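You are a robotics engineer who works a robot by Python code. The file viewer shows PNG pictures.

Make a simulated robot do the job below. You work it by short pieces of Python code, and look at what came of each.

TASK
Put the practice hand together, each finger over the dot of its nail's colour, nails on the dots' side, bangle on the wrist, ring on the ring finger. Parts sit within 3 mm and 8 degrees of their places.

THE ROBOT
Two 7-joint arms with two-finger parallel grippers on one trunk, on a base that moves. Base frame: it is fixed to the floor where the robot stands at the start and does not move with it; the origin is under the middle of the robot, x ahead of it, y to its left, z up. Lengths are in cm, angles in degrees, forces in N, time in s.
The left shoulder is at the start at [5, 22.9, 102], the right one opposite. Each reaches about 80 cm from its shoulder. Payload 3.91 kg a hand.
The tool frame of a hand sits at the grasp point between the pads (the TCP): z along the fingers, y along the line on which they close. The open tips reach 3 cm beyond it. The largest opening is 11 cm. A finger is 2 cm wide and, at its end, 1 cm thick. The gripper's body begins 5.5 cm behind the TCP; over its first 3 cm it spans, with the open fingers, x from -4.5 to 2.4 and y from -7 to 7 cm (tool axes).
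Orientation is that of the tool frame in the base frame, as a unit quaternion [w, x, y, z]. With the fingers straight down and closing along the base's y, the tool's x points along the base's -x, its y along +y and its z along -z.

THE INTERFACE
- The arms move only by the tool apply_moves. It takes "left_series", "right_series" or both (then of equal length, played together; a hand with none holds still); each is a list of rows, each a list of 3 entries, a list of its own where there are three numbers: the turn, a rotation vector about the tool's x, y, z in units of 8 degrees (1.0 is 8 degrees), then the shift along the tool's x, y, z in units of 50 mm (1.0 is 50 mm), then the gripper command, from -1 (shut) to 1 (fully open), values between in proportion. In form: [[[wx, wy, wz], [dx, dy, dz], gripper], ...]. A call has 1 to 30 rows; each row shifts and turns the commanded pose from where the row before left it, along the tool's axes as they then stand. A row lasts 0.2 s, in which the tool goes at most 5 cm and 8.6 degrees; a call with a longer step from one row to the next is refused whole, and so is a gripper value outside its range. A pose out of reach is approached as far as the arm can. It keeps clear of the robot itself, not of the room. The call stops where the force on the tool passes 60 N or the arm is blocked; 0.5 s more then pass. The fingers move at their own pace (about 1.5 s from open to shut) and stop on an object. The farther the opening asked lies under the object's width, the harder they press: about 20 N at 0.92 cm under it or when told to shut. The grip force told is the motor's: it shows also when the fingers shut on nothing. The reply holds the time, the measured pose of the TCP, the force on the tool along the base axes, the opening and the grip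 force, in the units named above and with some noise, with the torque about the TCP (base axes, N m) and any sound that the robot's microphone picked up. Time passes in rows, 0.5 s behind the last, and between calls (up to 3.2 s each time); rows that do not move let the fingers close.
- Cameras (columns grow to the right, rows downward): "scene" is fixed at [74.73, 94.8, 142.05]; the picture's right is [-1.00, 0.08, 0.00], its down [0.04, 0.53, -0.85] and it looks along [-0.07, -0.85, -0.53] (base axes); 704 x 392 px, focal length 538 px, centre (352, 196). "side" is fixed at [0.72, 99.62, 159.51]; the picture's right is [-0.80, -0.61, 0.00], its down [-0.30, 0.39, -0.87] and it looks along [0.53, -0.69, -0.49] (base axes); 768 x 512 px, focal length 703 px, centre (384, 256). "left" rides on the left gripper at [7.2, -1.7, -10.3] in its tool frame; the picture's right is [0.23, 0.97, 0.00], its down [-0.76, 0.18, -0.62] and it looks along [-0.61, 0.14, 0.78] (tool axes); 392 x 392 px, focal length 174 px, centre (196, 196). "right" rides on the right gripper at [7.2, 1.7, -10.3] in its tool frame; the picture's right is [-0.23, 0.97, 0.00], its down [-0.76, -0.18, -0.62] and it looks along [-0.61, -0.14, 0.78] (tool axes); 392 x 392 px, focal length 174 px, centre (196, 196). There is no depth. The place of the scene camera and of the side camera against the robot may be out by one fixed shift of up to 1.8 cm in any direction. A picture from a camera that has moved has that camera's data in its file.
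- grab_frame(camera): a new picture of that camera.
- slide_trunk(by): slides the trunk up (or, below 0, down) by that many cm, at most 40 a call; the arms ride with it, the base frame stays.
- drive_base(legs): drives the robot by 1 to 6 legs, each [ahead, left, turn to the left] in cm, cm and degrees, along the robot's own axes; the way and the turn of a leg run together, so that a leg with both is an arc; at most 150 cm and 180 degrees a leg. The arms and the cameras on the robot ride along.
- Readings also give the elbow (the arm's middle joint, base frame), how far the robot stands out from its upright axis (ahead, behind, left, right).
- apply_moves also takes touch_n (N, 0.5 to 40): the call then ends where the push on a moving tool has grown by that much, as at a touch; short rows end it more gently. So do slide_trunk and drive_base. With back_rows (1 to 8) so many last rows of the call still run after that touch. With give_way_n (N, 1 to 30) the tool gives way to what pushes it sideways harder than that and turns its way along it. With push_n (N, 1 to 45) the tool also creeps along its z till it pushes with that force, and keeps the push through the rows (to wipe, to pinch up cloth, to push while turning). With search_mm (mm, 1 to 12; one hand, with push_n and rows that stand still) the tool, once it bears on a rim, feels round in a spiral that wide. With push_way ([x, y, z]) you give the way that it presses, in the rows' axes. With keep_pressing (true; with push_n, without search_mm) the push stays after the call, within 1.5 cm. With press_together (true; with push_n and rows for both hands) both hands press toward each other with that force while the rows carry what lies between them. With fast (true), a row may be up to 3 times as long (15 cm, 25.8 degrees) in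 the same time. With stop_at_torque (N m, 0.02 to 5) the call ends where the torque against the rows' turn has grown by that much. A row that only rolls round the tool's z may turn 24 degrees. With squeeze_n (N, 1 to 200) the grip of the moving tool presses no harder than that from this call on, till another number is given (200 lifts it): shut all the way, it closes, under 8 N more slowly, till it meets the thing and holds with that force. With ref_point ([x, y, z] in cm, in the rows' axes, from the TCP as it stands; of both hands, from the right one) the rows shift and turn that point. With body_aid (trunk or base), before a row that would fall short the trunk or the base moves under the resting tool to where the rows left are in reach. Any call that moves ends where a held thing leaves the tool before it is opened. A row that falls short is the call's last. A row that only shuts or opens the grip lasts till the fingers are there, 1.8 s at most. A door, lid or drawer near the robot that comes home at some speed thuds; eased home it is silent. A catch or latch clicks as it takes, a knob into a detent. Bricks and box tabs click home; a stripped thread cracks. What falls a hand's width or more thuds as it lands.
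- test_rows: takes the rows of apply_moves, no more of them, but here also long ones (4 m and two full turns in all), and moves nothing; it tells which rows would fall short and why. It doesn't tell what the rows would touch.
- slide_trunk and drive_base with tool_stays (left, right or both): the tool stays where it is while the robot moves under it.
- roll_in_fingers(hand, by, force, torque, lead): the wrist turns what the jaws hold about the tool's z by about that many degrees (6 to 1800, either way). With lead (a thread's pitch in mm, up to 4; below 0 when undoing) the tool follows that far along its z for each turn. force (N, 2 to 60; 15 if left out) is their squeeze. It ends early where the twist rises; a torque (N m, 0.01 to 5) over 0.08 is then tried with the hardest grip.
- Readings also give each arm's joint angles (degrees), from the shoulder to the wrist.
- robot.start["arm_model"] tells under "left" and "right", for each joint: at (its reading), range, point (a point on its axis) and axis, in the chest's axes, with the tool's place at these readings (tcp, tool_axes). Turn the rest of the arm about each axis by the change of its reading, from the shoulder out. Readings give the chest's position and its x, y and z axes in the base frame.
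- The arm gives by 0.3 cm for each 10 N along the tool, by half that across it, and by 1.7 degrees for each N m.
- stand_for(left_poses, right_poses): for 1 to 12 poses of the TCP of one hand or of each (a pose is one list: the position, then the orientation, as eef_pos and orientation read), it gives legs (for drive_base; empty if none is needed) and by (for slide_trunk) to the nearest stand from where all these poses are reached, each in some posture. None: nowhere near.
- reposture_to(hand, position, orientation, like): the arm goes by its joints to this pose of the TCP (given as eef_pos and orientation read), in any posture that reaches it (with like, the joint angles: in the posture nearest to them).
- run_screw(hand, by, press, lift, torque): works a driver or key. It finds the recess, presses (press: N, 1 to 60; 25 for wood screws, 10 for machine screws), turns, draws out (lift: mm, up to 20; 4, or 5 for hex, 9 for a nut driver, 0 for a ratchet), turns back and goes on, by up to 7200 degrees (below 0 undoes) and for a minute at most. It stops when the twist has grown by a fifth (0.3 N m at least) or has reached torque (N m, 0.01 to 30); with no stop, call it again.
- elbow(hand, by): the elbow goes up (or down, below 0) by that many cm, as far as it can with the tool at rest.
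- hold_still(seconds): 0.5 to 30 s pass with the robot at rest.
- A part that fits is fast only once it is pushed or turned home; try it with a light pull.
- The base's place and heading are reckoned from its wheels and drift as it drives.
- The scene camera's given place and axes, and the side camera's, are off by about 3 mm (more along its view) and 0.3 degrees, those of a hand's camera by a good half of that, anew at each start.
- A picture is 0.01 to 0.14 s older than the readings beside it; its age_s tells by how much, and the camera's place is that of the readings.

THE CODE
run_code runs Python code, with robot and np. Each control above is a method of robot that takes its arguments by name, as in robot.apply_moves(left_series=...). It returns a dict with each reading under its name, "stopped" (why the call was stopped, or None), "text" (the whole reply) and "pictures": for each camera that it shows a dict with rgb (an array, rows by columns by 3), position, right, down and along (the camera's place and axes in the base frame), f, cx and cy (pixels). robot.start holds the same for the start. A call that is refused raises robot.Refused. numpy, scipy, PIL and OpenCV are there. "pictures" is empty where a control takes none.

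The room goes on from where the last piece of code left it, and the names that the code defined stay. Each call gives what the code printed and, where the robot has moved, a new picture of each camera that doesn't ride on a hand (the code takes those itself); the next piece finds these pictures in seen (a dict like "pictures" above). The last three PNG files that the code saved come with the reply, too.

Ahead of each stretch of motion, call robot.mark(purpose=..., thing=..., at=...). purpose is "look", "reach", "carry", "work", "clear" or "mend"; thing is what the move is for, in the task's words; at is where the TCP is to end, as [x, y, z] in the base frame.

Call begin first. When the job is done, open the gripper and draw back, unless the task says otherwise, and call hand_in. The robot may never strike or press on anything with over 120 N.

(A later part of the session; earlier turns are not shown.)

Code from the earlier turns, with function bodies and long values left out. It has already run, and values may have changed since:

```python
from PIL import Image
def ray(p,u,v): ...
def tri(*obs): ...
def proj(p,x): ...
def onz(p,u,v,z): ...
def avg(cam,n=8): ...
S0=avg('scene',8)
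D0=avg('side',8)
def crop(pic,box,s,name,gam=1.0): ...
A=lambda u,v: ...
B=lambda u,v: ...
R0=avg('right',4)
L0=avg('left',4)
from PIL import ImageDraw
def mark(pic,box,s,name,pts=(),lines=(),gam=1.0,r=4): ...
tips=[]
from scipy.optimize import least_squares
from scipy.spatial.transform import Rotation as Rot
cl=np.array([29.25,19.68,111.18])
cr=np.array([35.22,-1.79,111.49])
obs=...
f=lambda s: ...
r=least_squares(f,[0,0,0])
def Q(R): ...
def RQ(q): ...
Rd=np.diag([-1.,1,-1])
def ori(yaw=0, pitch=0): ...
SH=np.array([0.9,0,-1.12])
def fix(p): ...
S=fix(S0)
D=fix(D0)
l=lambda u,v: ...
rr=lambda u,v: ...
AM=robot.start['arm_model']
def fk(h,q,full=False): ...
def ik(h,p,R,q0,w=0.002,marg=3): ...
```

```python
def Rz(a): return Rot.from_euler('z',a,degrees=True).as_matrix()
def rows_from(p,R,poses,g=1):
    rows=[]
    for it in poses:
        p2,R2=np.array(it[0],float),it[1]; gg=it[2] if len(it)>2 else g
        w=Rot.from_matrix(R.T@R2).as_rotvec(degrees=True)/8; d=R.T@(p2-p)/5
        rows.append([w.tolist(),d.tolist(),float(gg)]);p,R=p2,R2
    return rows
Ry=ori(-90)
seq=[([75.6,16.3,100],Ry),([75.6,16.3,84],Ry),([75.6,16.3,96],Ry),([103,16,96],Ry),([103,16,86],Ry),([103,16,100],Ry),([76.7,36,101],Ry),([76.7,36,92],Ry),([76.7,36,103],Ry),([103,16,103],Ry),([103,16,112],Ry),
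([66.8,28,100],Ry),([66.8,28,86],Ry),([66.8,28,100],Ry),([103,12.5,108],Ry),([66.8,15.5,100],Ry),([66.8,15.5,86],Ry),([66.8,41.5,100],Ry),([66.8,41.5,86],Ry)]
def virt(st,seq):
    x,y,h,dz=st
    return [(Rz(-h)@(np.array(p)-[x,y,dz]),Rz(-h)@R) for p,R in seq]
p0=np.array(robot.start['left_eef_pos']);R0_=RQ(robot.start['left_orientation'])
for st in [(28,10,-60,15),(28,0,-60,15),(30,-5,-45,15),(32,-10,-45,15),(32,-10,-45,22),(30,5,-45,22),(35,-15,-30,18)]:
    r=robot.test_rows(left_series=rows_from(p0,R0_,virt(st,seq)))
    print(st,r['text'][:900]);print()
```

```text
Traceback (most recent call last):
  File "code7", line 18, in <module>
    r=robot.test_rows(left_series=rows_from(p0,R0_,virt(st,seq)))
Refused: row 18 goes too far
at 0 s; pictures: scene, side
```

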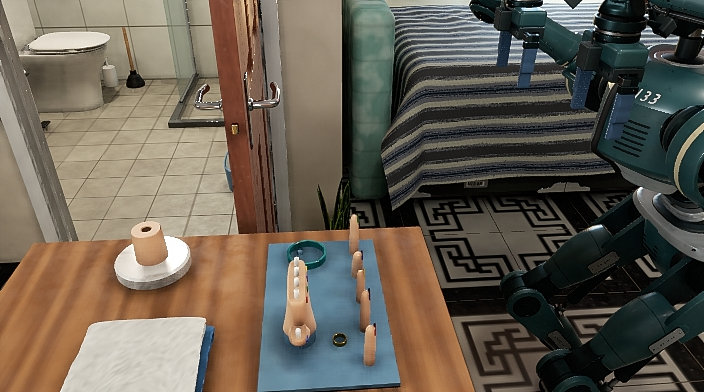

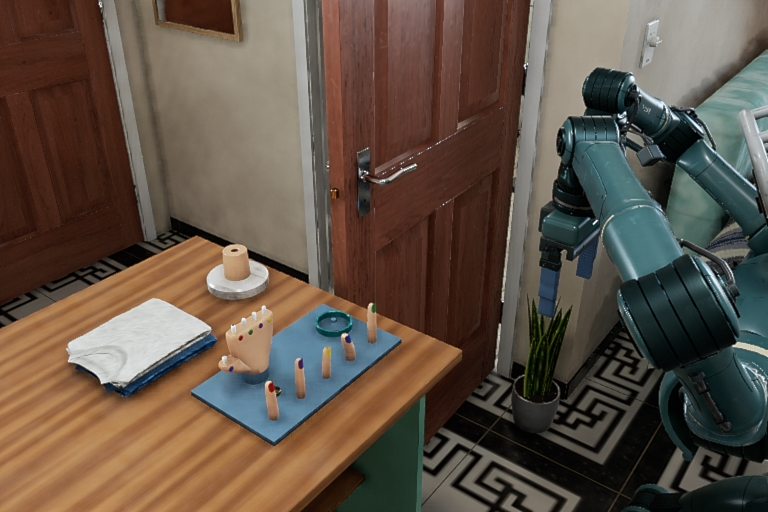

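```python
def mkseq(Ry): return [([75.6,16.3,100],Ry),([75.6,16.3,84],Ry),([103,16,96],Ry),([103,16,86],Ry),([76.7,36,101],Ry),([76.7,36,92],Ry),([103,16,112],Ry),
([66.8,28,98],Ry),([66.8,28,86],Ry),([66.8,15.5,98],Ry),([66.8,15.5,86],Ry),([66.8,41.5,98],Ry),([66.8,41.5,86],Ry)]
seq=mkseq(Ry)
for st in [(28,10,-60,15),(28,0,-60,15),(30,-5,-45,15),(32,-10,-45,15),(32,-10,-45,22),(30,5,-45,22),(35,-15,-30,18),(35,-15,-30,8)]:
    r=robot.test_rows(left_series=rows_from(p0,R0_,virt(st,seq)))
    print(st,r['text'][:1200]);print()
```

```text
(28, 10, -60, 15) left hand would fall short: row 1, 2, 3, 4, 5, 6, 7, 8, 9, 10, 11, 12, 13 (row 1: joint 4, 6, 7 at its end (1 is at the shoulder); short by 7.1 cm and 6.0 degrees; another posture of the arm reaches the last pose; with body_aid the robot looks for a place from which the rows are in reach)

(28, 0, -60, 15) left hand would fall short: row 1, 2, 3, 4, 5, 6, 7, 8, 9, 10, 11, 12, 13 (row 1: joint 4, 6, 7 at its end (1 is at the shoulder); short by 14.1 cm and 10.0 degrees; another posture of the arm reaches the last pose; with body_aid the robot looks for a place from which the rows are in reach)

(30, -5, -45, 15) left hand would fall short: row 1, 2, 3, 4, 5, 6, 7, 8, 9, 10, 11, 12, 13 (row 1: joint 6, 7 at its end (1 is at the shoulder); short by 13.3 cm and 15.0 degrees; another posture of the arm reaches the last pose; with body_aid the robot looks for a place from which the rows are in reach)

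(32, -10, -45, 15) left hand would fall short: row 1, 2, 3, 4, 5, 6, 7, 8, 9, 10, 11, 12, 13 (row 1: joint 4, 6, 7 at its end (1 is at the shoulder); short by 16.0 cm and 17.0 degrees; another posture of the arm reaches the last pose; with body_aid the robot looks for a place from which the rows are in reach)

(32, -10, -45, 22) left hand would fall short: row 1, 2, 3, 4, 5, 6, 7, 8, 9, 10, 11, 12, 13 (row 1: joint 4, 6 at its end (1 is at the shoulder); short by 22.6 cm and 21.0 degrees; another posture of the arm reaches the last pose; with body_aid the robot looks for a place from which the rows are in reach)

(30, 5, -45, 22) left hand would fall short: row 1, 2, 3, 4, 5, 6, 7, 8, 9, 10, 11, 12, 13 (row 1: joint 7 at its end (1 is at the shoulder); short by 8.9 cm and 11.0 degrees; another posture of the arm reaches the last pose; with body_aid the robot looks for a place from which the rows are in reach)

(35, -15, -30, 18) left hand would fall short: row 1, 2, 3, 4, 5, 6, 7, 8, 9, 10, 11, 12, 13 (row 1: joint 6, 7 at its end (1 is at the shoulder); short by 16.3 cm and 24.0 degrees; another posture of the arm reaches the last pose; with body_aid the robot looks for a place from which the rows are in reach)

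(35, -15, -30, 8) left hand would fall short: row 1, 2, 3, 4, 5, 6, 7, 8, 9, 10, 11, 12, 13 (row 1: joint 6, 7 at its end (1 is at the shoulder); short by 13.8 cm and 23.0 degrees; another posture of the arm reaches the last pose; with body_aid the robot looks for a place from which the rows are in reach)
at 0 s; pictures: scene, side
```

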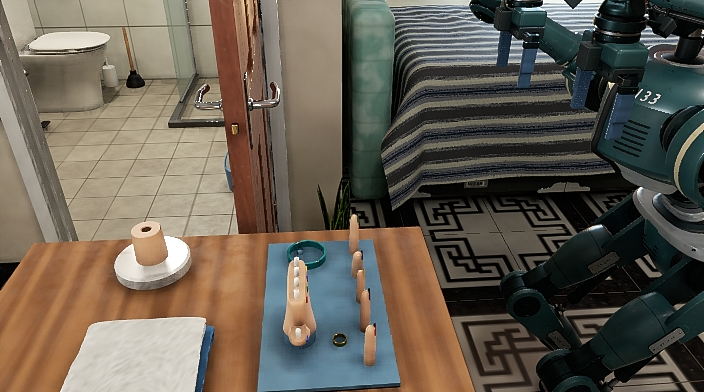

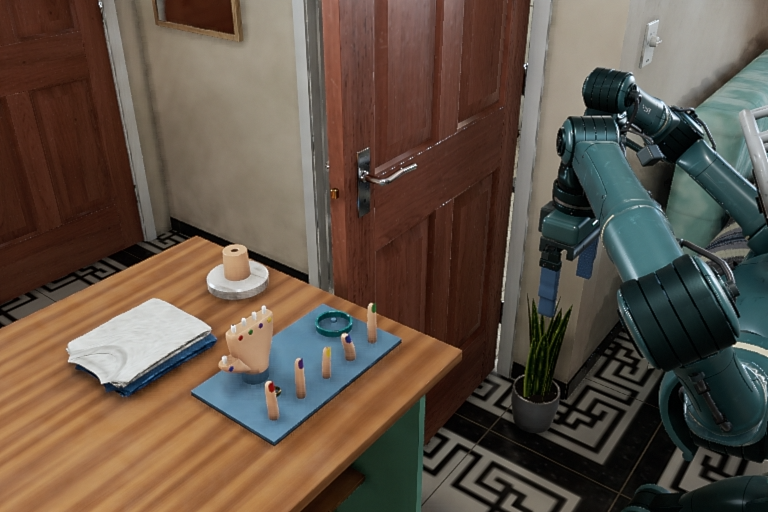

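```python
import time
pr0=np.array(robot.start['right_eef_pos']);Rr0=RQ(robot.start['right_orientation'])
def vtest(h,st,yaw,seq=None):
    s=virt(st,seq or mkseq(ori(yaw)))
    pa,Ra=(p0,R0_) if h=='left' else (pr0,Rr0)
    rel=yaw-st[2]
    mid=((pa+s[0][0])/2+[8,0,0],ori(rel/2))
    r=robot.test_rows(**{h+'_series':rows_from(pa,Ra,[mid]+s)})
    return r['text']
t=time.time()
for st in [(28,10,-60,15),(28,30,-60,15),(28,45,-60,15),(32,-10,-45,15),(35,-15,-30,18)]:
    print('L',st,vtest('left',st,90)[:200])
for st in [(30,30,60,10),(30,30,60,20),(30,10,60,15),(30,45,60,15),(32,20,45,15),(32,45,45,20)]:
    for yaw in(90,-90): print('R',yaw,st,vtest('right',st,yaw)[:200])
print(time.time()-t)
```

```text
L (28, 10, -60, 15) left hand would fall short: row 6, 9, 10, 11, 12, 13 (row 6: joint 1, 6 at its end (1 is at the shoulder); short by 1.3 cm and 0.0 degrees; another posture of the arm reaches the last pose; with body_
L (28, 30, -60, 15) left hand would fall short: row 5, 9, 10, 11, 13, 14 (row 5: joint 1 at its end (1 is at the shoulder); short by 5.8 cm and 0.0 degrees; the last pose is in reach with the trunk moved by 5.0 cm; with 
L (28, 45, -60, 15) left hand would fall short: row 3, 4, 5, 6, 8, 9, 12, 13, 14 (row 3: joint 1, 2 at its end (1 is at the shoulder); short by 2.6 cm and 0.0 degrees; another posture of the arm reaches the last pose; wi
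L (32, -10, -45, 15) left hand would fall short: row 9, 10, 11, 12, 13, 14 (row 9: joint 2 at its end (1 is at the shoulder); short by 9.6 cm and 0.0 degrees; another posture of the arm reaches the last pose; with body_ai
L (35, -15, -30, 18) left hand would fall short: row 11, 12 (row 11: joint 4 at its end (1 is at the shoulder); short by 2.9 cm and 0.0 degrees; another posture of the arm reaches the last pose; with body_aid the robot lo
R 90 (30, 30, 60, 10) right hand would fall short: row 2, 3, 4, 5, 6, 8, 9, 10, 11, 12, 13, 14 (row 2: joint 4, 6, 7 at its end (1 is at the shoulder); short by 10.4 cm and 5.0 degrees; another posture of the arm reaches t
R -90 (30, 30, 60, 10) right hand would fall short: row 9, 10, 11, 12, 13, 14 (row 9: joint 4 at its end (1 is at the shoulder); short by 7.5 cm and 0.0 degrees; another posture of the arm reaches the last pose; with body_a
R 90 (30, 30, 60, 20) right hand would fall short: row 2, 3, 4, 5, 6, 8, 9, 10, 11, 12, 13 (row 2: joint 4 at its end (1 is at the shoulder); short by 23.6 cm and 11.0 degrees; another posture of the arm reaches the last p
R -90 (30, 30, 60, 20) right hand would fall short: row 2, 3, 4, 9, 10, 11, 12, 13, 14 (row 2: joint 4 at its end (1 is at the shoulder); short by 23.1 cm and 51.0 degrees; another posture of the arm reaches the last pose; 
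R 90 (30, 10, 60, 15) right hand would fall short: row 4, 5, 6, 8, 9, 11, 12, 14 (row 4: joint 7 at its end (1 is at the shoulder); short by 26.8 cm and 0.0 degrees; another posture of the arm reaches the last pose; with b
R -90 (30, 10, 60, 15) right hand would fall short: row 11, 12 (row 11: joint 4 at its end (1 is at the shoulder); short by 6.2 cm and 0.0 degrees; another posture of the arm reaches the last pose; with body_aid the robot l
R 90 (30, 45, 60, 15) right hand would fall short: row 2, 3, 4, 5, 6, 7, 8, 9, 10, 11, 12, 13, 14 (row 2: joint 4 at its end (1 is at the shoulder); short by 34.8 cm and 13.0 degrees; the last pose is in reach with the tru
R -90 (30, 45, 60, 15) right hand would fall short: row 2, 3, 4, 9, 10, 11, 12, 13, 14 (row 2: joint 4 at its end (1 is at the shoulder); short by 34.7 cm and 66.0 degrees; the last pose is in reach with the trunk moved by 
R 90 (32, 20, 45, 15) right hand would fall short: row 2, 3, 4, 5, 6, 8, 9, 11, 12, 13 (row 2: joint 7 at its end (1 is at the shoulder); short by 2.0 cm and 2.0 degrees; another posture of the arm reaches the last pose; w
R -90 (32, 20, 45, 15) right hand would fall short: row 11, 12, 13 (row 11: joint 4 at its end (1 is at the shoulder); short by 10.3 cm and 0.0 degrees; another posture of the arm reaches the last pose; with body_aid the ro
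R 90 (32, 45, 45, 20) right hand would fall short: row 2, 3, 4, 5, 6, 7, 8, 9, 10, 11, 12, 13, 14 (row 2: joint 4, 6, 7 at its end (1 is at the shoulder); short by 20.1 cm and 13.0 degrees; another posture of the arm reach
R -90 (32, 45, 45, 20) right hand would fall short: row 9, 10, 11, 13, 14 (row 9: joint 4 at its end (1 is at the shoulder); short by 7.2 cm and 0.0 degrees; another posture of the arm reaches the last pose; with body_aid t
10.319440841674805
at 0 s; pictures: scene, side
```

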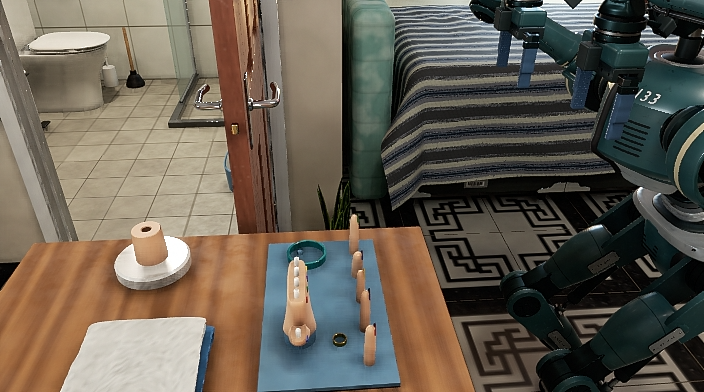

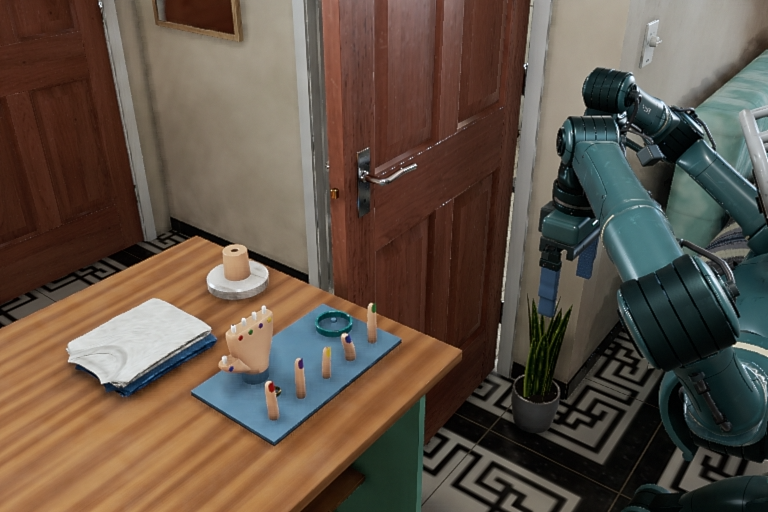

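```python
RL=ori(90)
s1=[(p,RL) for p in [[75.6,17,96],[75.6,16.3,84],[90,18,96],[103,16,95],[103,16,86],[103,16,100],[76.7,36,101],[76.7,36,92],[103,22,104],[103,14,112],
[72,17,97],[66.8,15.5,94.5],[66.8,15.5,86],[66.8,15.5,89],[90,18,105],[66.8,41.5,95],[66.8,41.5,86]]]
s2=[(p,RL) for p in [[75.6,17,96],[103,22,104],[66.8,23,94],[66.8,23,86],[103,22,104],[66.8,41.5,95],[66.8,41.5,86],[103,19,108],[66.8,28,94],[66.8,28,86],[71,37,84]]]
for st in [(33,-15,-30,18),(33,-18,-30,18),(33,-12,-30,20),(36,-18,-20,18),(36,-20,-20,18),(38,-20,-15,18),(35,-18,-30,16),(34,-18,-30,21),(41,-22,-10,18)]:
    sh=Rz(st[2])@[5,22.9,0]+[st[0],st[1],102+st[3]]
    print(st,sh,'corner',Rz(-st[2])@[52.3-st[0],6.2-st[1],0])
    for s in(s1,s2): print('   ',vtest('left',st,90,s)[:170])
print('pot',onz(D,535,425,0))
```

```text
(33, -15, -30, 18) [ 48.78   2.33 120.  ] corner [ 6.11 28.01  0.  ]
    every row is in reach
    every row is in reach
(33, -18, -30, 18) [ 48.78  -0.67 120.  ] corner [ 4.61 30.61  0.  ]
    every row is in reach
    every row is in reach
(33, -12, -30, 20) [ 48.78   5.33 122.  ] corner [ 7.61 25.41  0.  ]
    left hand would fall short: row 13 (row 13: joint 4 at its end (1 is at the shoulder); short by 0.6 cm and 0.0 degrees; another posture of the arm reaches the last pose; 
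    every row is in reach
(36, -18, -20, 18) [ 48.53   1.81 120.  ] corner [ 7.04 28.32  0.  ]
    every row is in reach
    every row is in reach
(36, -20, -20, 18) [ 48.53  -0.19 120.  ] corner [ 6.36 30.19  0.  ]
    every row is in reach
    every row is in reach
(38, -20, -15, 18) [ 48.76   0.83 120.  ] corner [ 7.03 29.01  0.  ]
    every row is in reach
    every row is in reach
(35, -18, -30, 16) [ 50.78  -0.67 118.  ] corner [ 2.88 29.61  0.  ]
    every row is in reach
    every row is in reach
(34, -18, -30, 21) [ 49.78  -0.67 123.  ] corner [ 3.75 30.11  0.  ]
    every row is in reach
    every row is in reach
(41, -22, -10, 18) [ 49.9   -0.32 120.  ] corner [ 6.23 29.73  0.  ]
    every row is in reach
    every row is in reach
pot [ 65.   -67.01   0.  ]
at 0 s; pictures: scene, side
```

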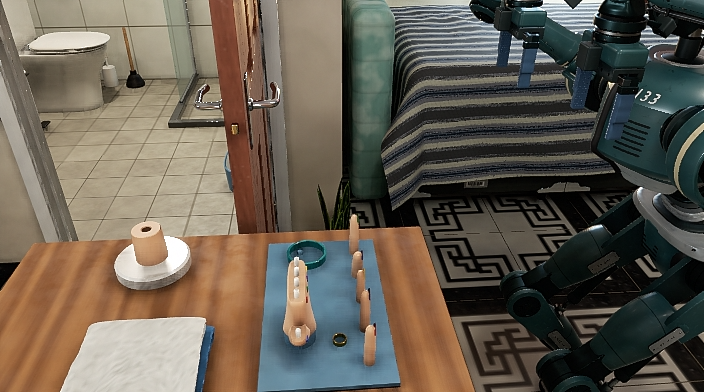

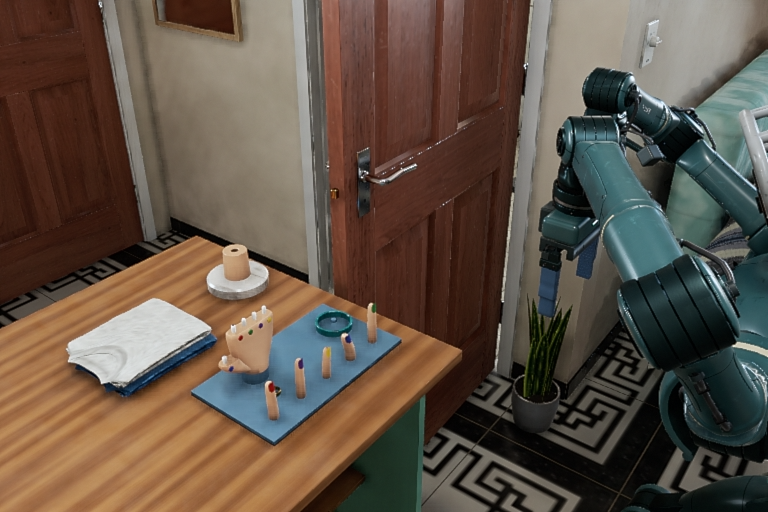

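```python
st=(35,-17,-24,18)
for s in(s1,s2): print(vtest('left',st,90,s)[:170])
def show(r,keys=('stopped','time','left_eef_pos','left_orientation','left_force','left_torque','left_grip_width','left_grasp_force','left_joint angles','left_elbow')):
    print('; '.join(f"{k.replace('left_','')}={np.round(r[k],3).tolist() if r.get(k) is not None and k!='stopped' else r.get(k)}" for k in keys if k in r))
def leg_to(cur,tg):
    th=tg[2]-cur[2];d=Rz(-cur[2]-th/2)@[tg[0]-cur[0],tg[1]-cur[1],0]/np.sinc(th/360)
    return [float(d[0]),float(d[1]),float(th)]
robot.mark(purpose='reach',thing='bangle',at=[69.7,-10.9,129.2])
r=robot.slide_trunk(by=18);print(r['text'])
lg=leg_to(r['robot x, y, heading'],st[:3])
r=robot.drive_base(legs=[[x*0.6 for x in lg]]);print(lg,r['text'])
```

```text
every row is in reach
every row is in reach
time: 2.8
left_eef_pos: [29.17, 19.79, 129.2]
left_orientation: [-0.001, 0.0, 1.0, -0.001]
left_force: [-0.1, -0.2, 0.4]
left_torque: [0.0, -0.01, 0.01]
left_grip_width: 11.02
left_grasp_force: 0.1
left_joint angles: [-10.5, 137.4, 52.1, 112.5, -33.6, 96.0, -126.9]
left_elbow: [10.62, 42.4, 143.12]
right_eef_pos: [35.08, -1.82, 129.36]
right_orientation: [0.0, 0.0, 1.0, 0.002]
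right_force: [-0.9, 0.1, -0.2]
right_torque: [0.04, 0.01, -0.03]
right_grip_width: 11.03
right_grasp_force: 0.1
right_joint angles: [117.4, 13.7, -69.4, 88.6, -61.2, 115.1, -93.4]
right_elbow: [31.59, -28.71, 134.85]
trunk travel left (down, up): [-42.0, 8.3]
robot x, y, heading: [-0.06, -0.03, 0.2]
stands out: [39.8, 29.5, 49.9, 35.0]
chest position: [0.03, 0.01, 120.16]
chest axes: [[1.0, 0.0, -0.0001], [0.0, 1.0, 0.0], [0.0001, 0.0, 1.0]]
[38.08829626225731, -9.445834854922111, -24.2] time: 4.8
left_eef_pos: [55.09, 3.04, 129.18]
left_orientation: [-0.001, 0.128, 0.992, 0.0]
left_force: [1.0, 0.3, -0.1]
left_torque: [-0.01, 0.02, 0.01]
left_grip_width: 11.02
left_grasp_force: 0.0
left_joint angles: [-10.4, 137.5, 52.1, 112.4, -33.6, 96.1, -126.9]
left_elbow: [42.91, 29.99, 143.32]
right_eef_pos: [55.42, -19.25, 129.44]
right_orientation: [0.001, 0.128, 0.992, 0.0]
right_force: [-0.6, 0.3, -1.2]
right_torque: [0.01, 0.0, -0.01]
right_grip_width: 11.03
right_grasp_force: 0.1
right_joint angles: [117.4, 13.6, -69.3, 88.6, -61.2, 115.2, -93.4]
right_elbow: [45.24, -44.12, 134.76]
trunk travel left (down, up): [-42.1, 8.2]
robot x, y, heading: [21.49, -8.73, -14.5]
stands out: [39.9, 29.5, 49.8, 35.0]
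chest position: [21.92, -8.48, 120.04]
chest axes: [[0.9671, -0.2543, -0.0007], [0.2543, 0.9671, 0.0002], [0.0006, -0.0004, 1.0]]
at 5 s; pictures: scene, side
```

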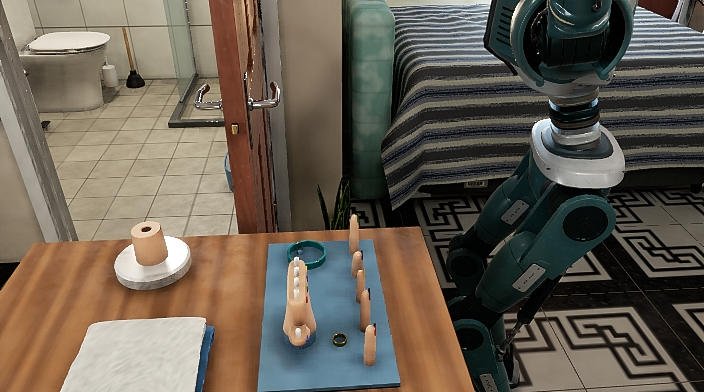

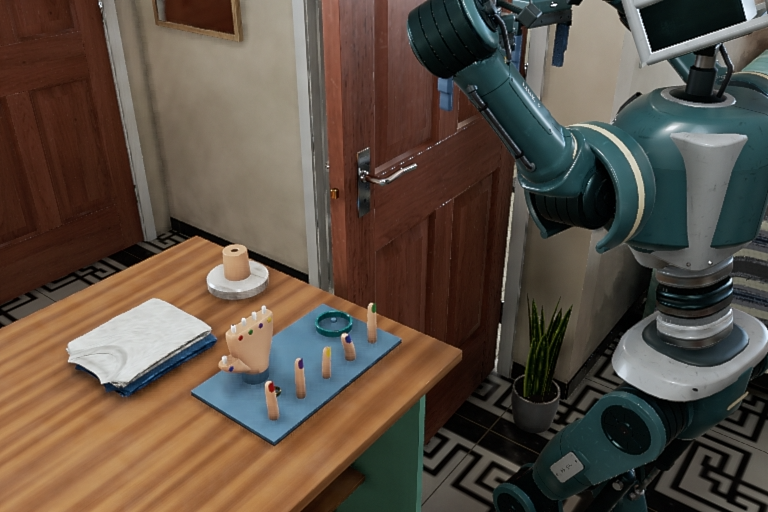

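```python
cur=r['robot x, y, heading']
for nm,a,b in[('hip',(588,222),(618,432)),('thigh',(527,279),(566,468))]:
    X,e=tri((S,)+a,(D,)+b);print(nm,Rz(-cur[2])@(X-[cur[0],cur[1],0]),e)
    assert (Rz(-cur[2])@(X-[cur[0],cur[1],0]))[1]<25
r=robot.drive_base(legs=[leg_to(cur,st[:3])]);print(r['text'])
L1=avg('left',4);crop(L1,(0,0,392,392),3,'a.png')
```

```text
hip [-6.27 20.08 82.91] [0.20843432323569586, 0.208434323235688]
thigh [ 2.53 18.71 66.46] [0.201504311444936, 0.20150431144494327]
time: 6.5
left_eef_pos: [70.43, -11.22, 129.1]
left_orientation: [-0.001, 0.212, 0.977, 0.0]
left_force: [-0.2, 0.0, 0.3]
left_torque: [0.0, 0.04, 0.02]
left_grip_width: 11.02
left_grasp_force: 0.1
left_joint angles: [-10.4, 137.5, 52.1, 112.4, -33.6, 96.1, -126.9]
left_elbow: [62.69, 17.34, 143.43]
right_eef_pos: [66.94, -33.19, 129.36]
right_orientation: [0.0, 0.212, 0.977, 0.0]
right_force: [-0.5, -0.1, -0.1]
right_torque: [0.02, 0.05, 0.02]
right_grip_width: 11.03
right_grasp_force: 0.0
right_joint angles: [117.4, 13.6, -69.3, 88.5, -61.2, 115.2, -93.4]
right_elbow: [53.02, -55.86, 134.67]
trunk travel left (down, up): [-42.1, 8.2]
robot x, y, heading: [35.52, -17.16, -24.2]
stands out: [39.9, 29.5, 49.8, 35.0]
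chest position: [35.62, -17.05, 120.05]
chest axes: [[0.9104, -0.4137, -0.0009], [0.4137, 0.9104, 0.0002], [0.0007, -0.0006, 1.0]]
at 7 s; pictures: scene, side, a.png
```

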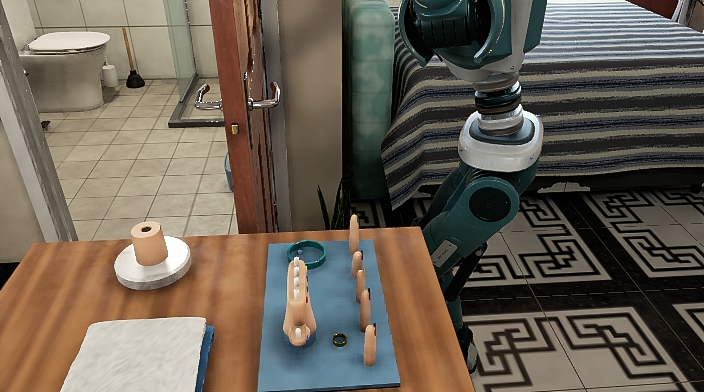

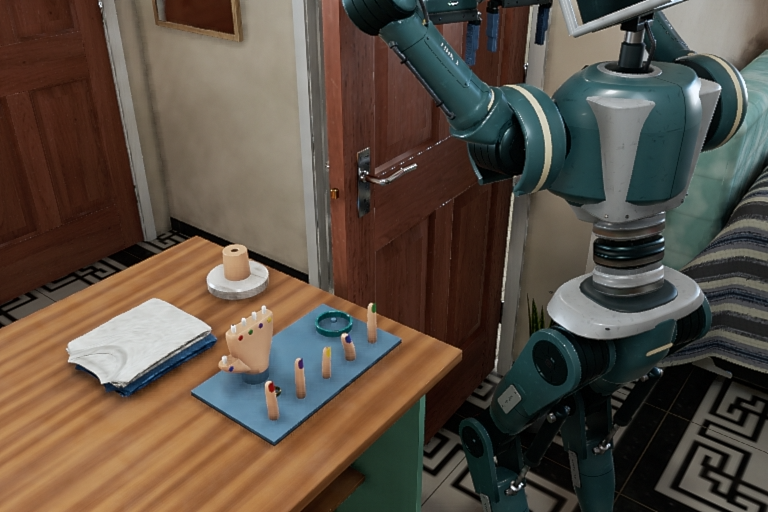

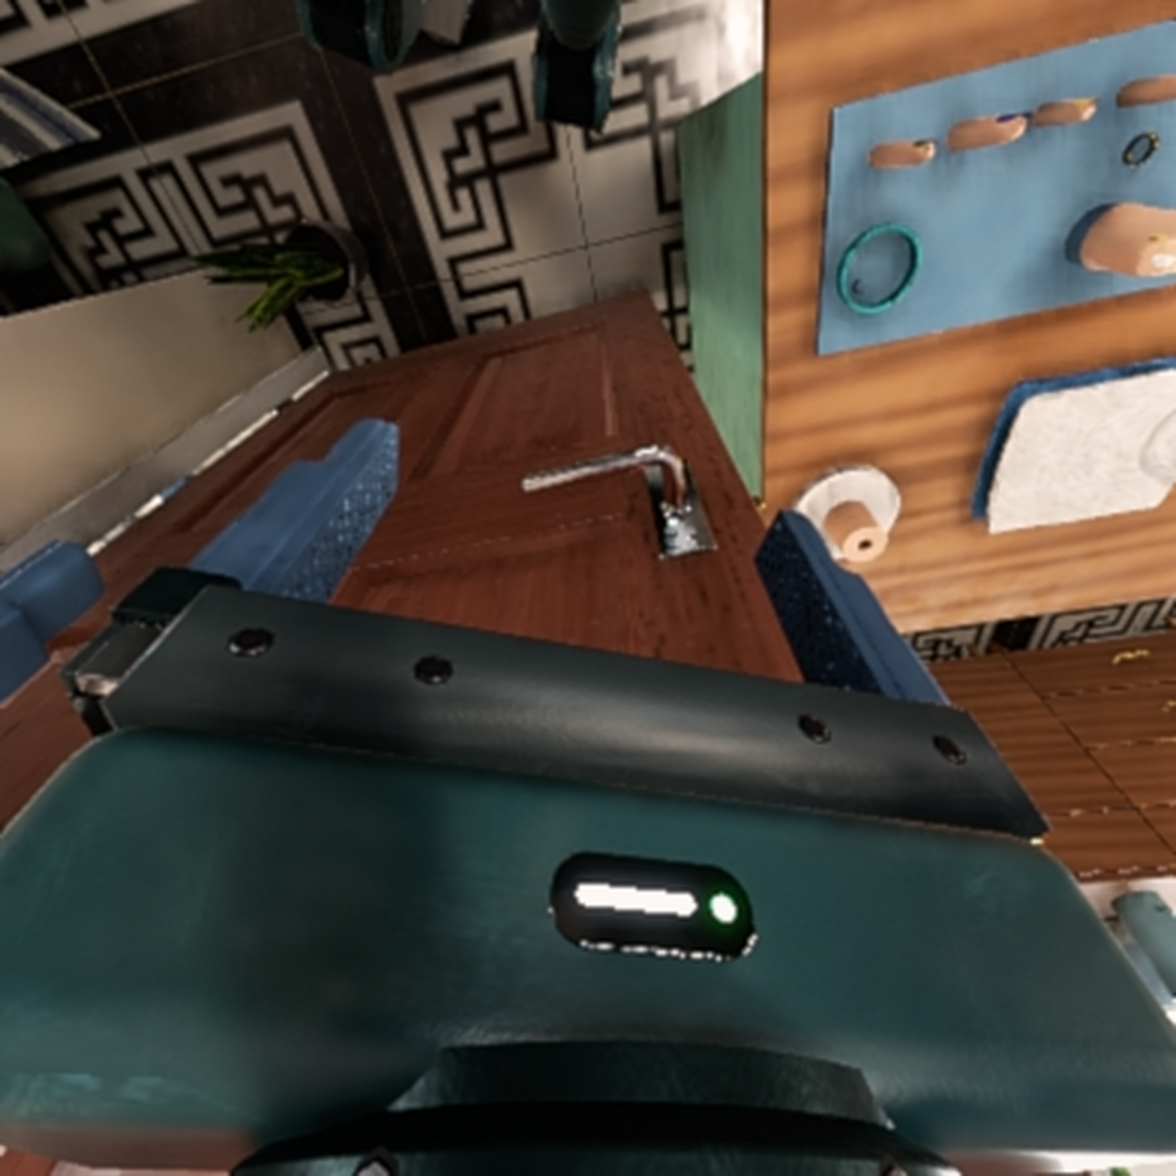

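```python
from scipy.spatial.transform import Slerp
last=r; G=[1.0]; PICS={'L1':L1}
L1['tcp']=(np.array(r['left_eef_pos']),RQ(r['left_orientation']))
def pose(): return np.array(last['left_eef_pos'],float),RQ(last['left_orientation'])
def gw(w): return float(np.clip(w/11*2-1,-1,1))
def smooth(pts,rad):
    pts=[np.array(p,float) for p in pts];out=[pts[0]]
    for i in range(1,len(pts)-1):
        a,b,c=pts[i-1:i+2];ri=rad[i-1] if hasattr(rad,'__len__') else rad
        la,lc=np.linalg.norm(a-b),np.linalg.norm(c-b)
        pa=b+(a-b)/la*min(ri,la*(1 if i==1 else .5));pc=b+(c-b)/lc*min(ri,lc*(1 if i==len(pts)-2 else .5))
        for t in np.linspace(0,1,12): out.append((1-t)**2*pa+2*t*(1-t)*b+t*t*pc)
    out.append(pts[-1]);return np.array(out)
def plan(wps,R=None,w=None,step=3.5,rad=3,rot=(0,1),gat=(0,1),nmin=2):
    p,Rc=pose();R=Rc if R is None else R
    C=smooth([p]+list(wps),rad);s=np.r_[0,np.cumsum(np.linalg.norm(np.diff(C,axis=0),axis=1))]
    sl=Slerp([0,1],Rot.from_matrix([Rc,R]));g0=G[0];g1=g0 if w is None else gw(w)
    for n in range(nmin,31):
        v=np.minimum(np.minimum(np.arange(n)+1,n-np.arange(n)),3).astype(float);u=np.cumsum(v)/v.sum()
        ps=[(np.array([np.interp(x*s[-1],s,C[:,k]) for k in range(3)]),sl(np.clip((x-rot[0])/(rot[1]-rot[0]),0,1)).as_matrix(),g0+(g1-g0)*np.clip((x-gat[0])/(gat[1]-gat[0]),0,1)) for x in u]
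        rows=rows_from(p,Rc,ps)
        if max(np.linalg.norm(x[1]) for x in rows)*5<=step and max(np.linalg.norm(x[0]) for x in rows)<=1.03: return rows
    raise Exception('too long')
def run(rows,quiet=False,**k):
    global last
    last=robot.apply_moves(left_series=rows,**k);G[0]=rows[-1][2]
    if not quiet: show(last)
    ex=[l for l in last['text'].split('\n') if not l.startswith(('left_','right_','time','trunk','robot x','stands','chest'))]
    if ex: print(ex)
    return last
def go(wps,R=None,w=None,test=True,kw={},**k):
    rows=plan(wps,R,w,**k)
    if test:
        t=robot.test_rows(left_series=rows)['text']
        if 'every row' not in t: raise Exception(t)
    return run(rows,**kw)
def snap(name,n=4,fixed=True):
    p=avg('left',n);p['tcp']=pose();p['w']=last['left_grip_width'];PICS[name]=p
    if fixed:
        p['S']=fix(avg('scene',n));p['D']=fix(avg('side',n))
    return p
print(onz(L1,879/3,269/3,82),onz(L1,865/3,544/3,88.95))
robot.mark(purpose='reach',thing='bangle',at=[75.6,16.3,97])
go([[71,8,120],[75.6,16.3,103],[75.6,16.3,97]],ori(40),w=9.5,rad=8,step=4.5,rot=(.1,.95))
p=snap('b1');crop(p,(0,0,392,392),3,'a.png')
```

```text
[75.44 15.74 82.  ] [102.39  15.01  88.95]
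stopped=None; time=10.0; eef_pos=[75.79, 16.13, 97.21]; orientation=[0.0, -0.342, 0.94, 0.001]; force=[0.3, -0.5, 0.2]; torque=[0.06, -0.02, 0.02]; grip_width=9.6; grasp_force=0.0; joint angles=[48.2, 117.8, -70.5, 128.6, -86.8, 64.2, -102.1]; elbow=[53.24, 31.24, 129.14]
["left joints allow a turn about the tool's z of: [70.0, -270.0]"]
at 10 s; pictures: scene, side, a.png
```

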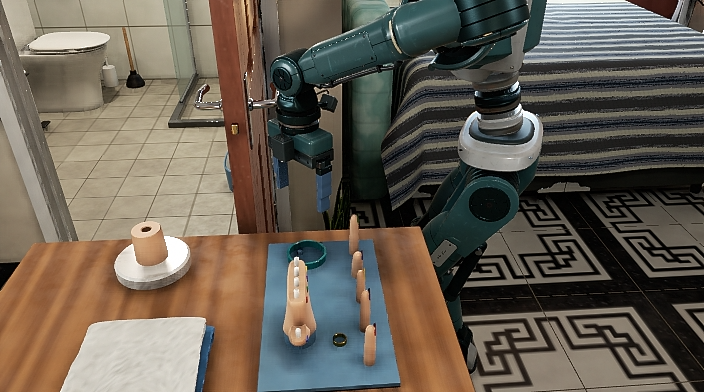

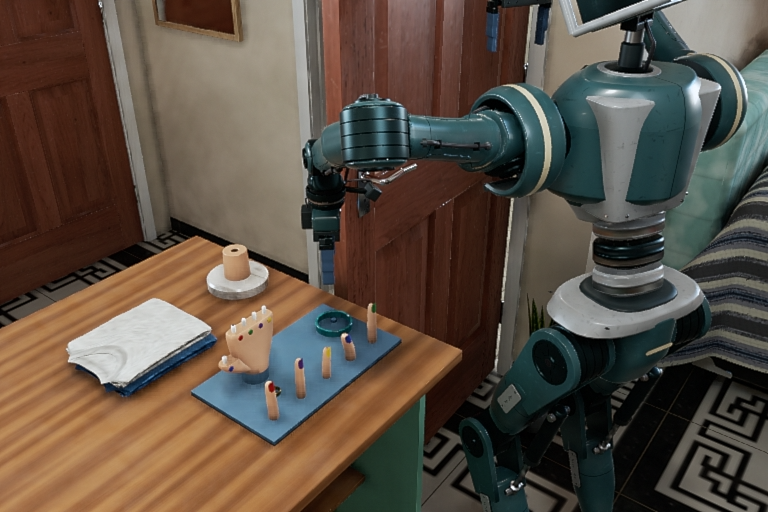

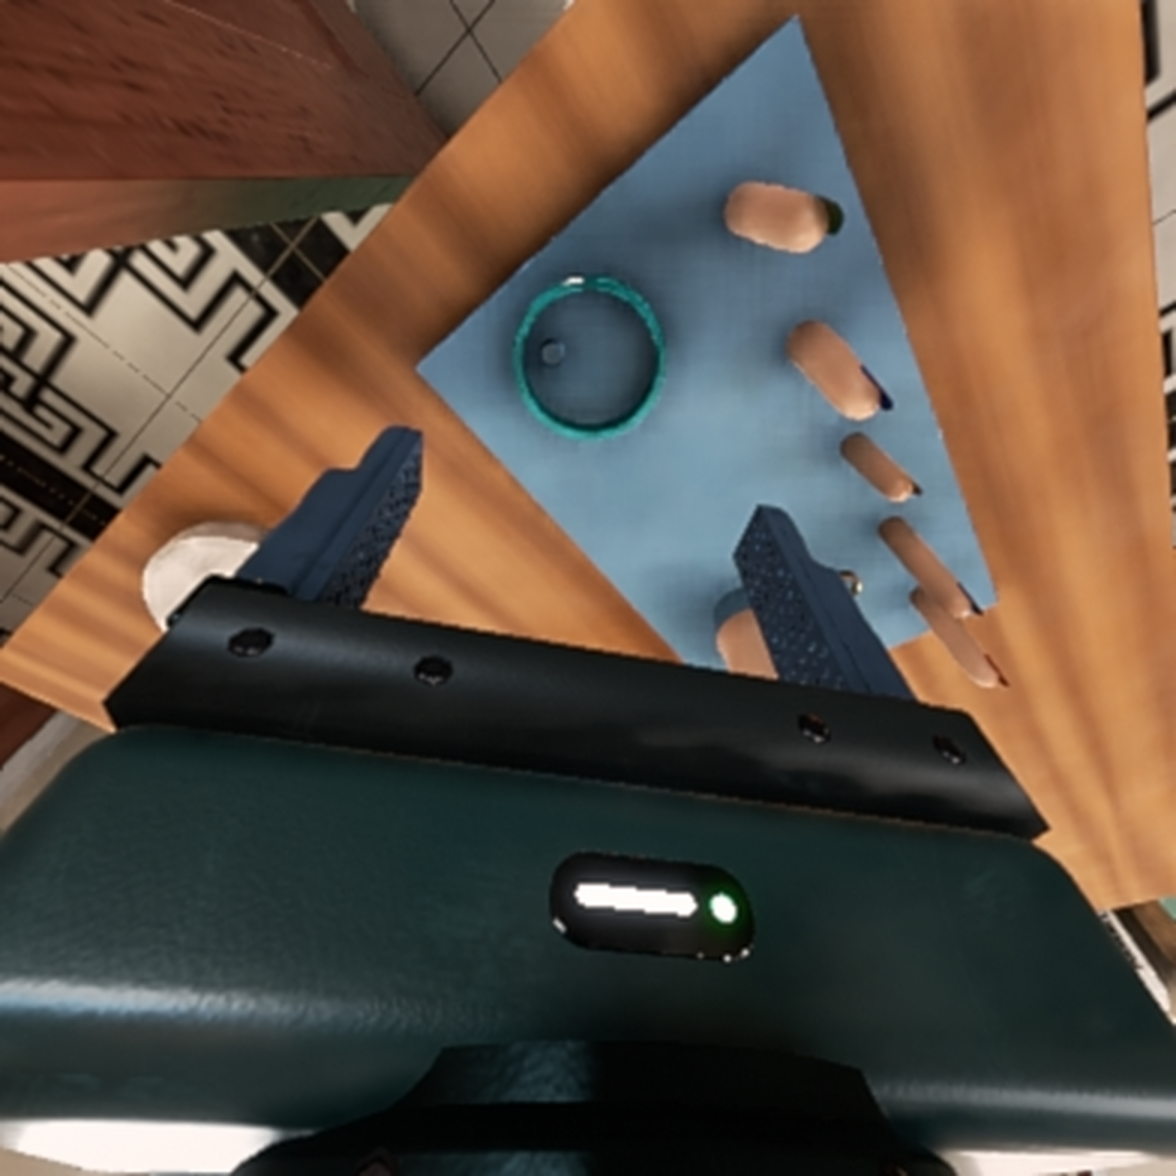

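```python
def camR(p): return np.array([p['right'],p['down'],p['along']]).T
L0['tcp']=(p0,R0_)
for q in (L0,L1,PICS['b1']):
    t,R=q['tcp'];print(R.T@(q['position']-t),np.round((R.T@camR(q)).T,4).tolist())
for i in range(3):
    q=robot.grab_frame(camera='left')['pictures']['left'];print(q['position'],np.round(q['along'],4).tolist(),q['age_s'])
b1=PICS['b1']
h=lambda p,u,v,s=3:(p,u/s,v/s)
print('matfarR',tri(h(b1,797,15),h(L1,833,106)));print('matfarL',tri(h(b1,417,370),h(L1,819,354)))
print(onz(*h(b1,797,15),81.1),onz(*h(b1,417,370),81.1),onz(*h(b1,998,604),81.1))
def circ(c,r,n=48,R=np.eye(3)):
    a=np.linspace(0,2*np.pi,n+1);return np.array(c)+(np.c_[np.cos(a),np.sin(a),0*a]*r)@R.T
c=onz(*h(b1,590,358),82.3);print(c)
mark(b1,(160,80,235,155),12,'a.png',lines=[circ(c,3.4),circ(c,3.0)])
c2=np.array([76.47,16.3,81.2])-SH
mark(D,(305,300,365,345),16,'b.png',lines=[circ(c2,3.4),circ(c2-[0,0,1.2],3.4)])
crop(b1['S'],(250,80,360,230),7,'c.png',.7)
```

```text
[  7.41  -1.83 -10.42] [[0.2272, 0.9738, 0.0023], [-0.7617, 0.1791, -0.6227], [-0.6068, 0.1397, 0.7824]]
[  7.29  -1.91 -10.34] [[0.2282, 0.9736, -0.0008], [-0.7606, 0.1778, -0.6245], [-0.6079, 0.1431, 0.7811]]
[  7.44  -1.71 -10.29] [[0.2288, 0.9735, 0.0026], [-0.7621, 0.1808, -0.6216], [-0.6056, 0.1402, 0.7834]]
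[ 71.2   10.02 107.49] [0.3734, 0.4981, -0.7827] 0.049
[ 71.2   10.02 107.49] [0.3734, 0.4981, -0.7827] 0.049
[ 71.2   10.02 107.49] [0.3734, 0.4981, -0.7827] 0.049
matfarR (array([62.77, 10.91, 80.67]), [0.015687728437306647, 0.01568772843730337])
matfarL (array([82.43, 11.04, 81.05]), [0.06085804719616042, 0.06085804719617571])
[62.89 10.91 81.1 ] [82.34 11.03 81.1 ] [62.86 44.13 81.1 ]
[75.11 15.36 82.3 ]
at 10 s; pictures: a.png, b.png, c.png
```

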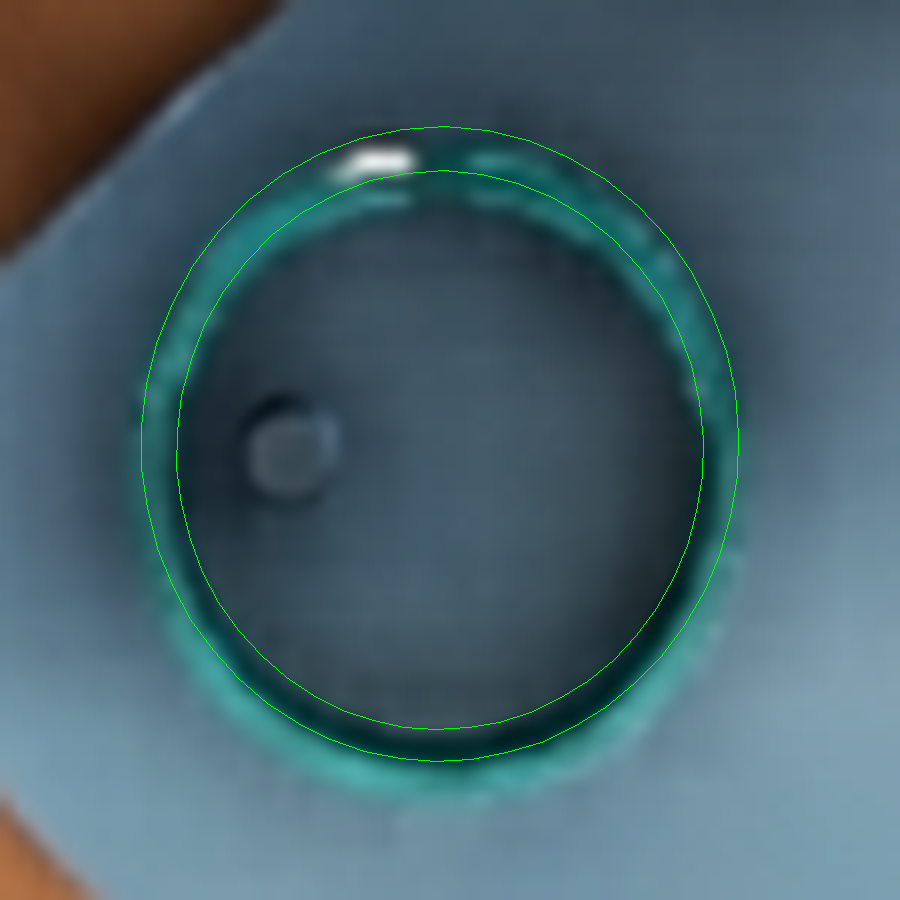

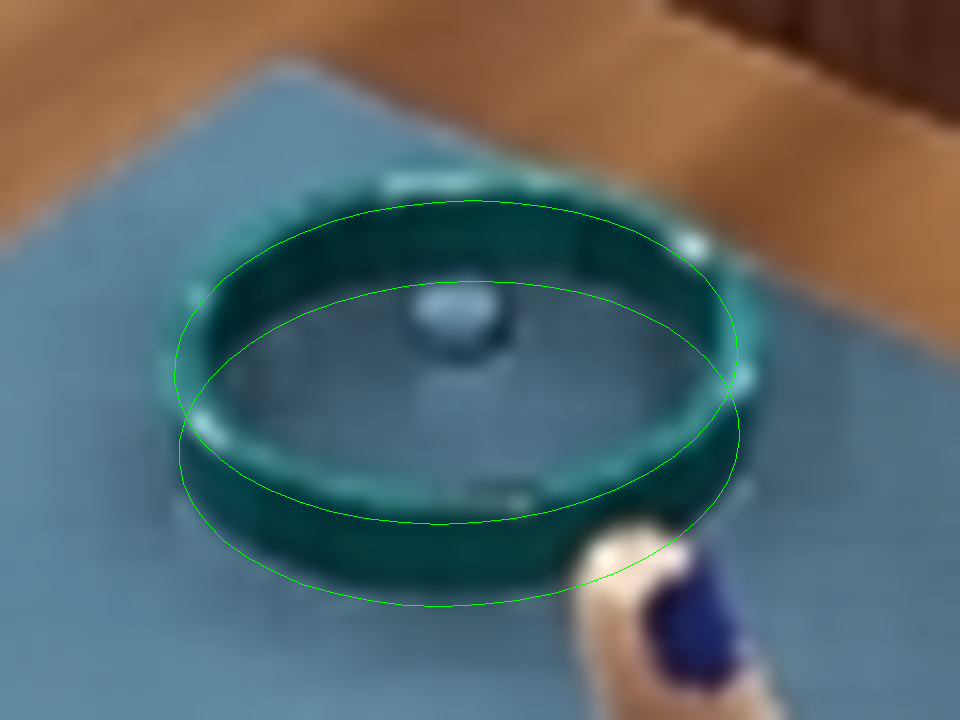

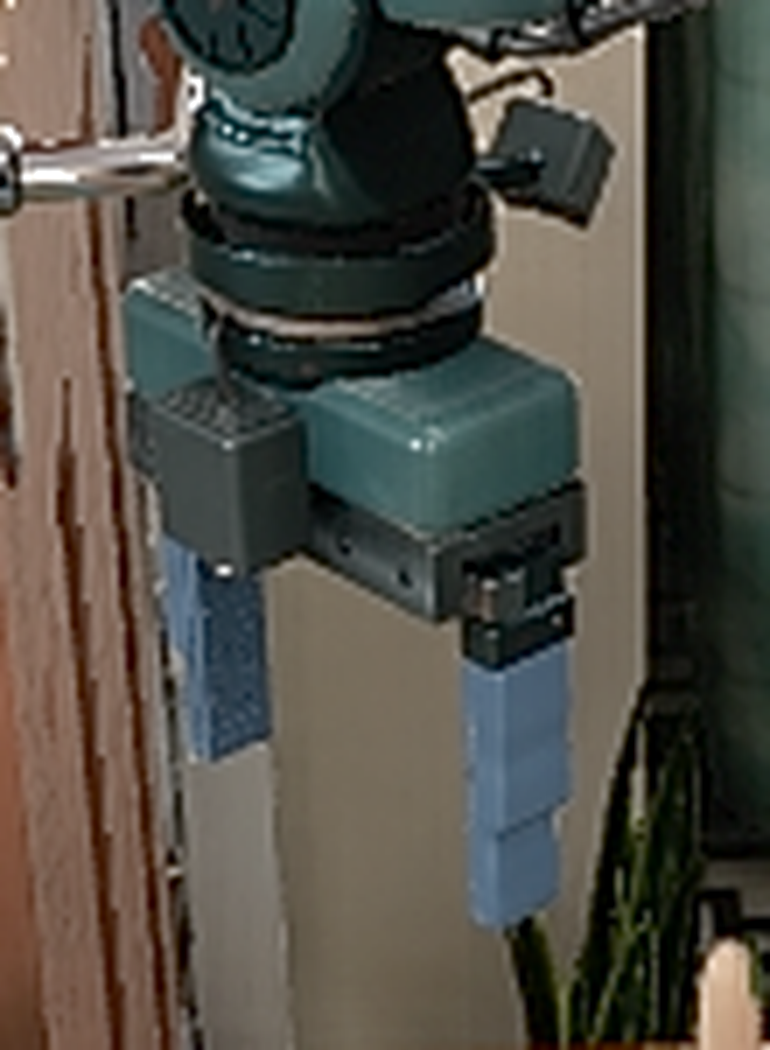

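```python
def camtool():
    qs=[L0]+list(PICS.values())
    t=np.mean([q['tcp'][1].T@(q['position']-q['tcp'][0]) for q in qs],0)
    R=Rot.from_matrix([q['tcp'][1].T@camR(q) for q in qs]).mean().as_matrix()
    return t,R
CT,CR=camtool();print(CT)
def tcp_of(q):
    R=Rot.from_matrix(camR(q)@CR.T).as_matrix();return q['position']-R@CT,R
def tiplines(q,w):
    t,R=tcp_of(q);Ls=[]
    for sy in(-1,1):
        Ls.append([t+R@[dx,sy*(w/2+dy),3] for dx,dy in[(-1,0),(1,0),(1,1),(-1,1),(-1,0)]])
        for dx in(-1,1): Ls.append([t+R@[dx,sy*w/2,z] for z in(3,-5)])
    return Ls
print(tcp_of(b1))
T=tiplines(b1,9.6)
mark(b1,(100,130,290,240),7,'a.png',lines=T,gam=.7)
mark(b1['S'],(265,150,345,220),12,'b.png',lines=T,gam=.7);mark(b1['D'],(295,225,355,295),12,'c.png',lines=T,gam=.7)
```

```text
[  7.38  -1.82 -10.35]
(array([75.67, 16.15, 97.13]), array([[-0.77, -0.64, -0.  ],
       [-0.64,  0.77, -0.  ],
       [ 0.  ,  0.  , -1.  ]]))
at 10 s; pictures: a.png, b.png, c.png
```

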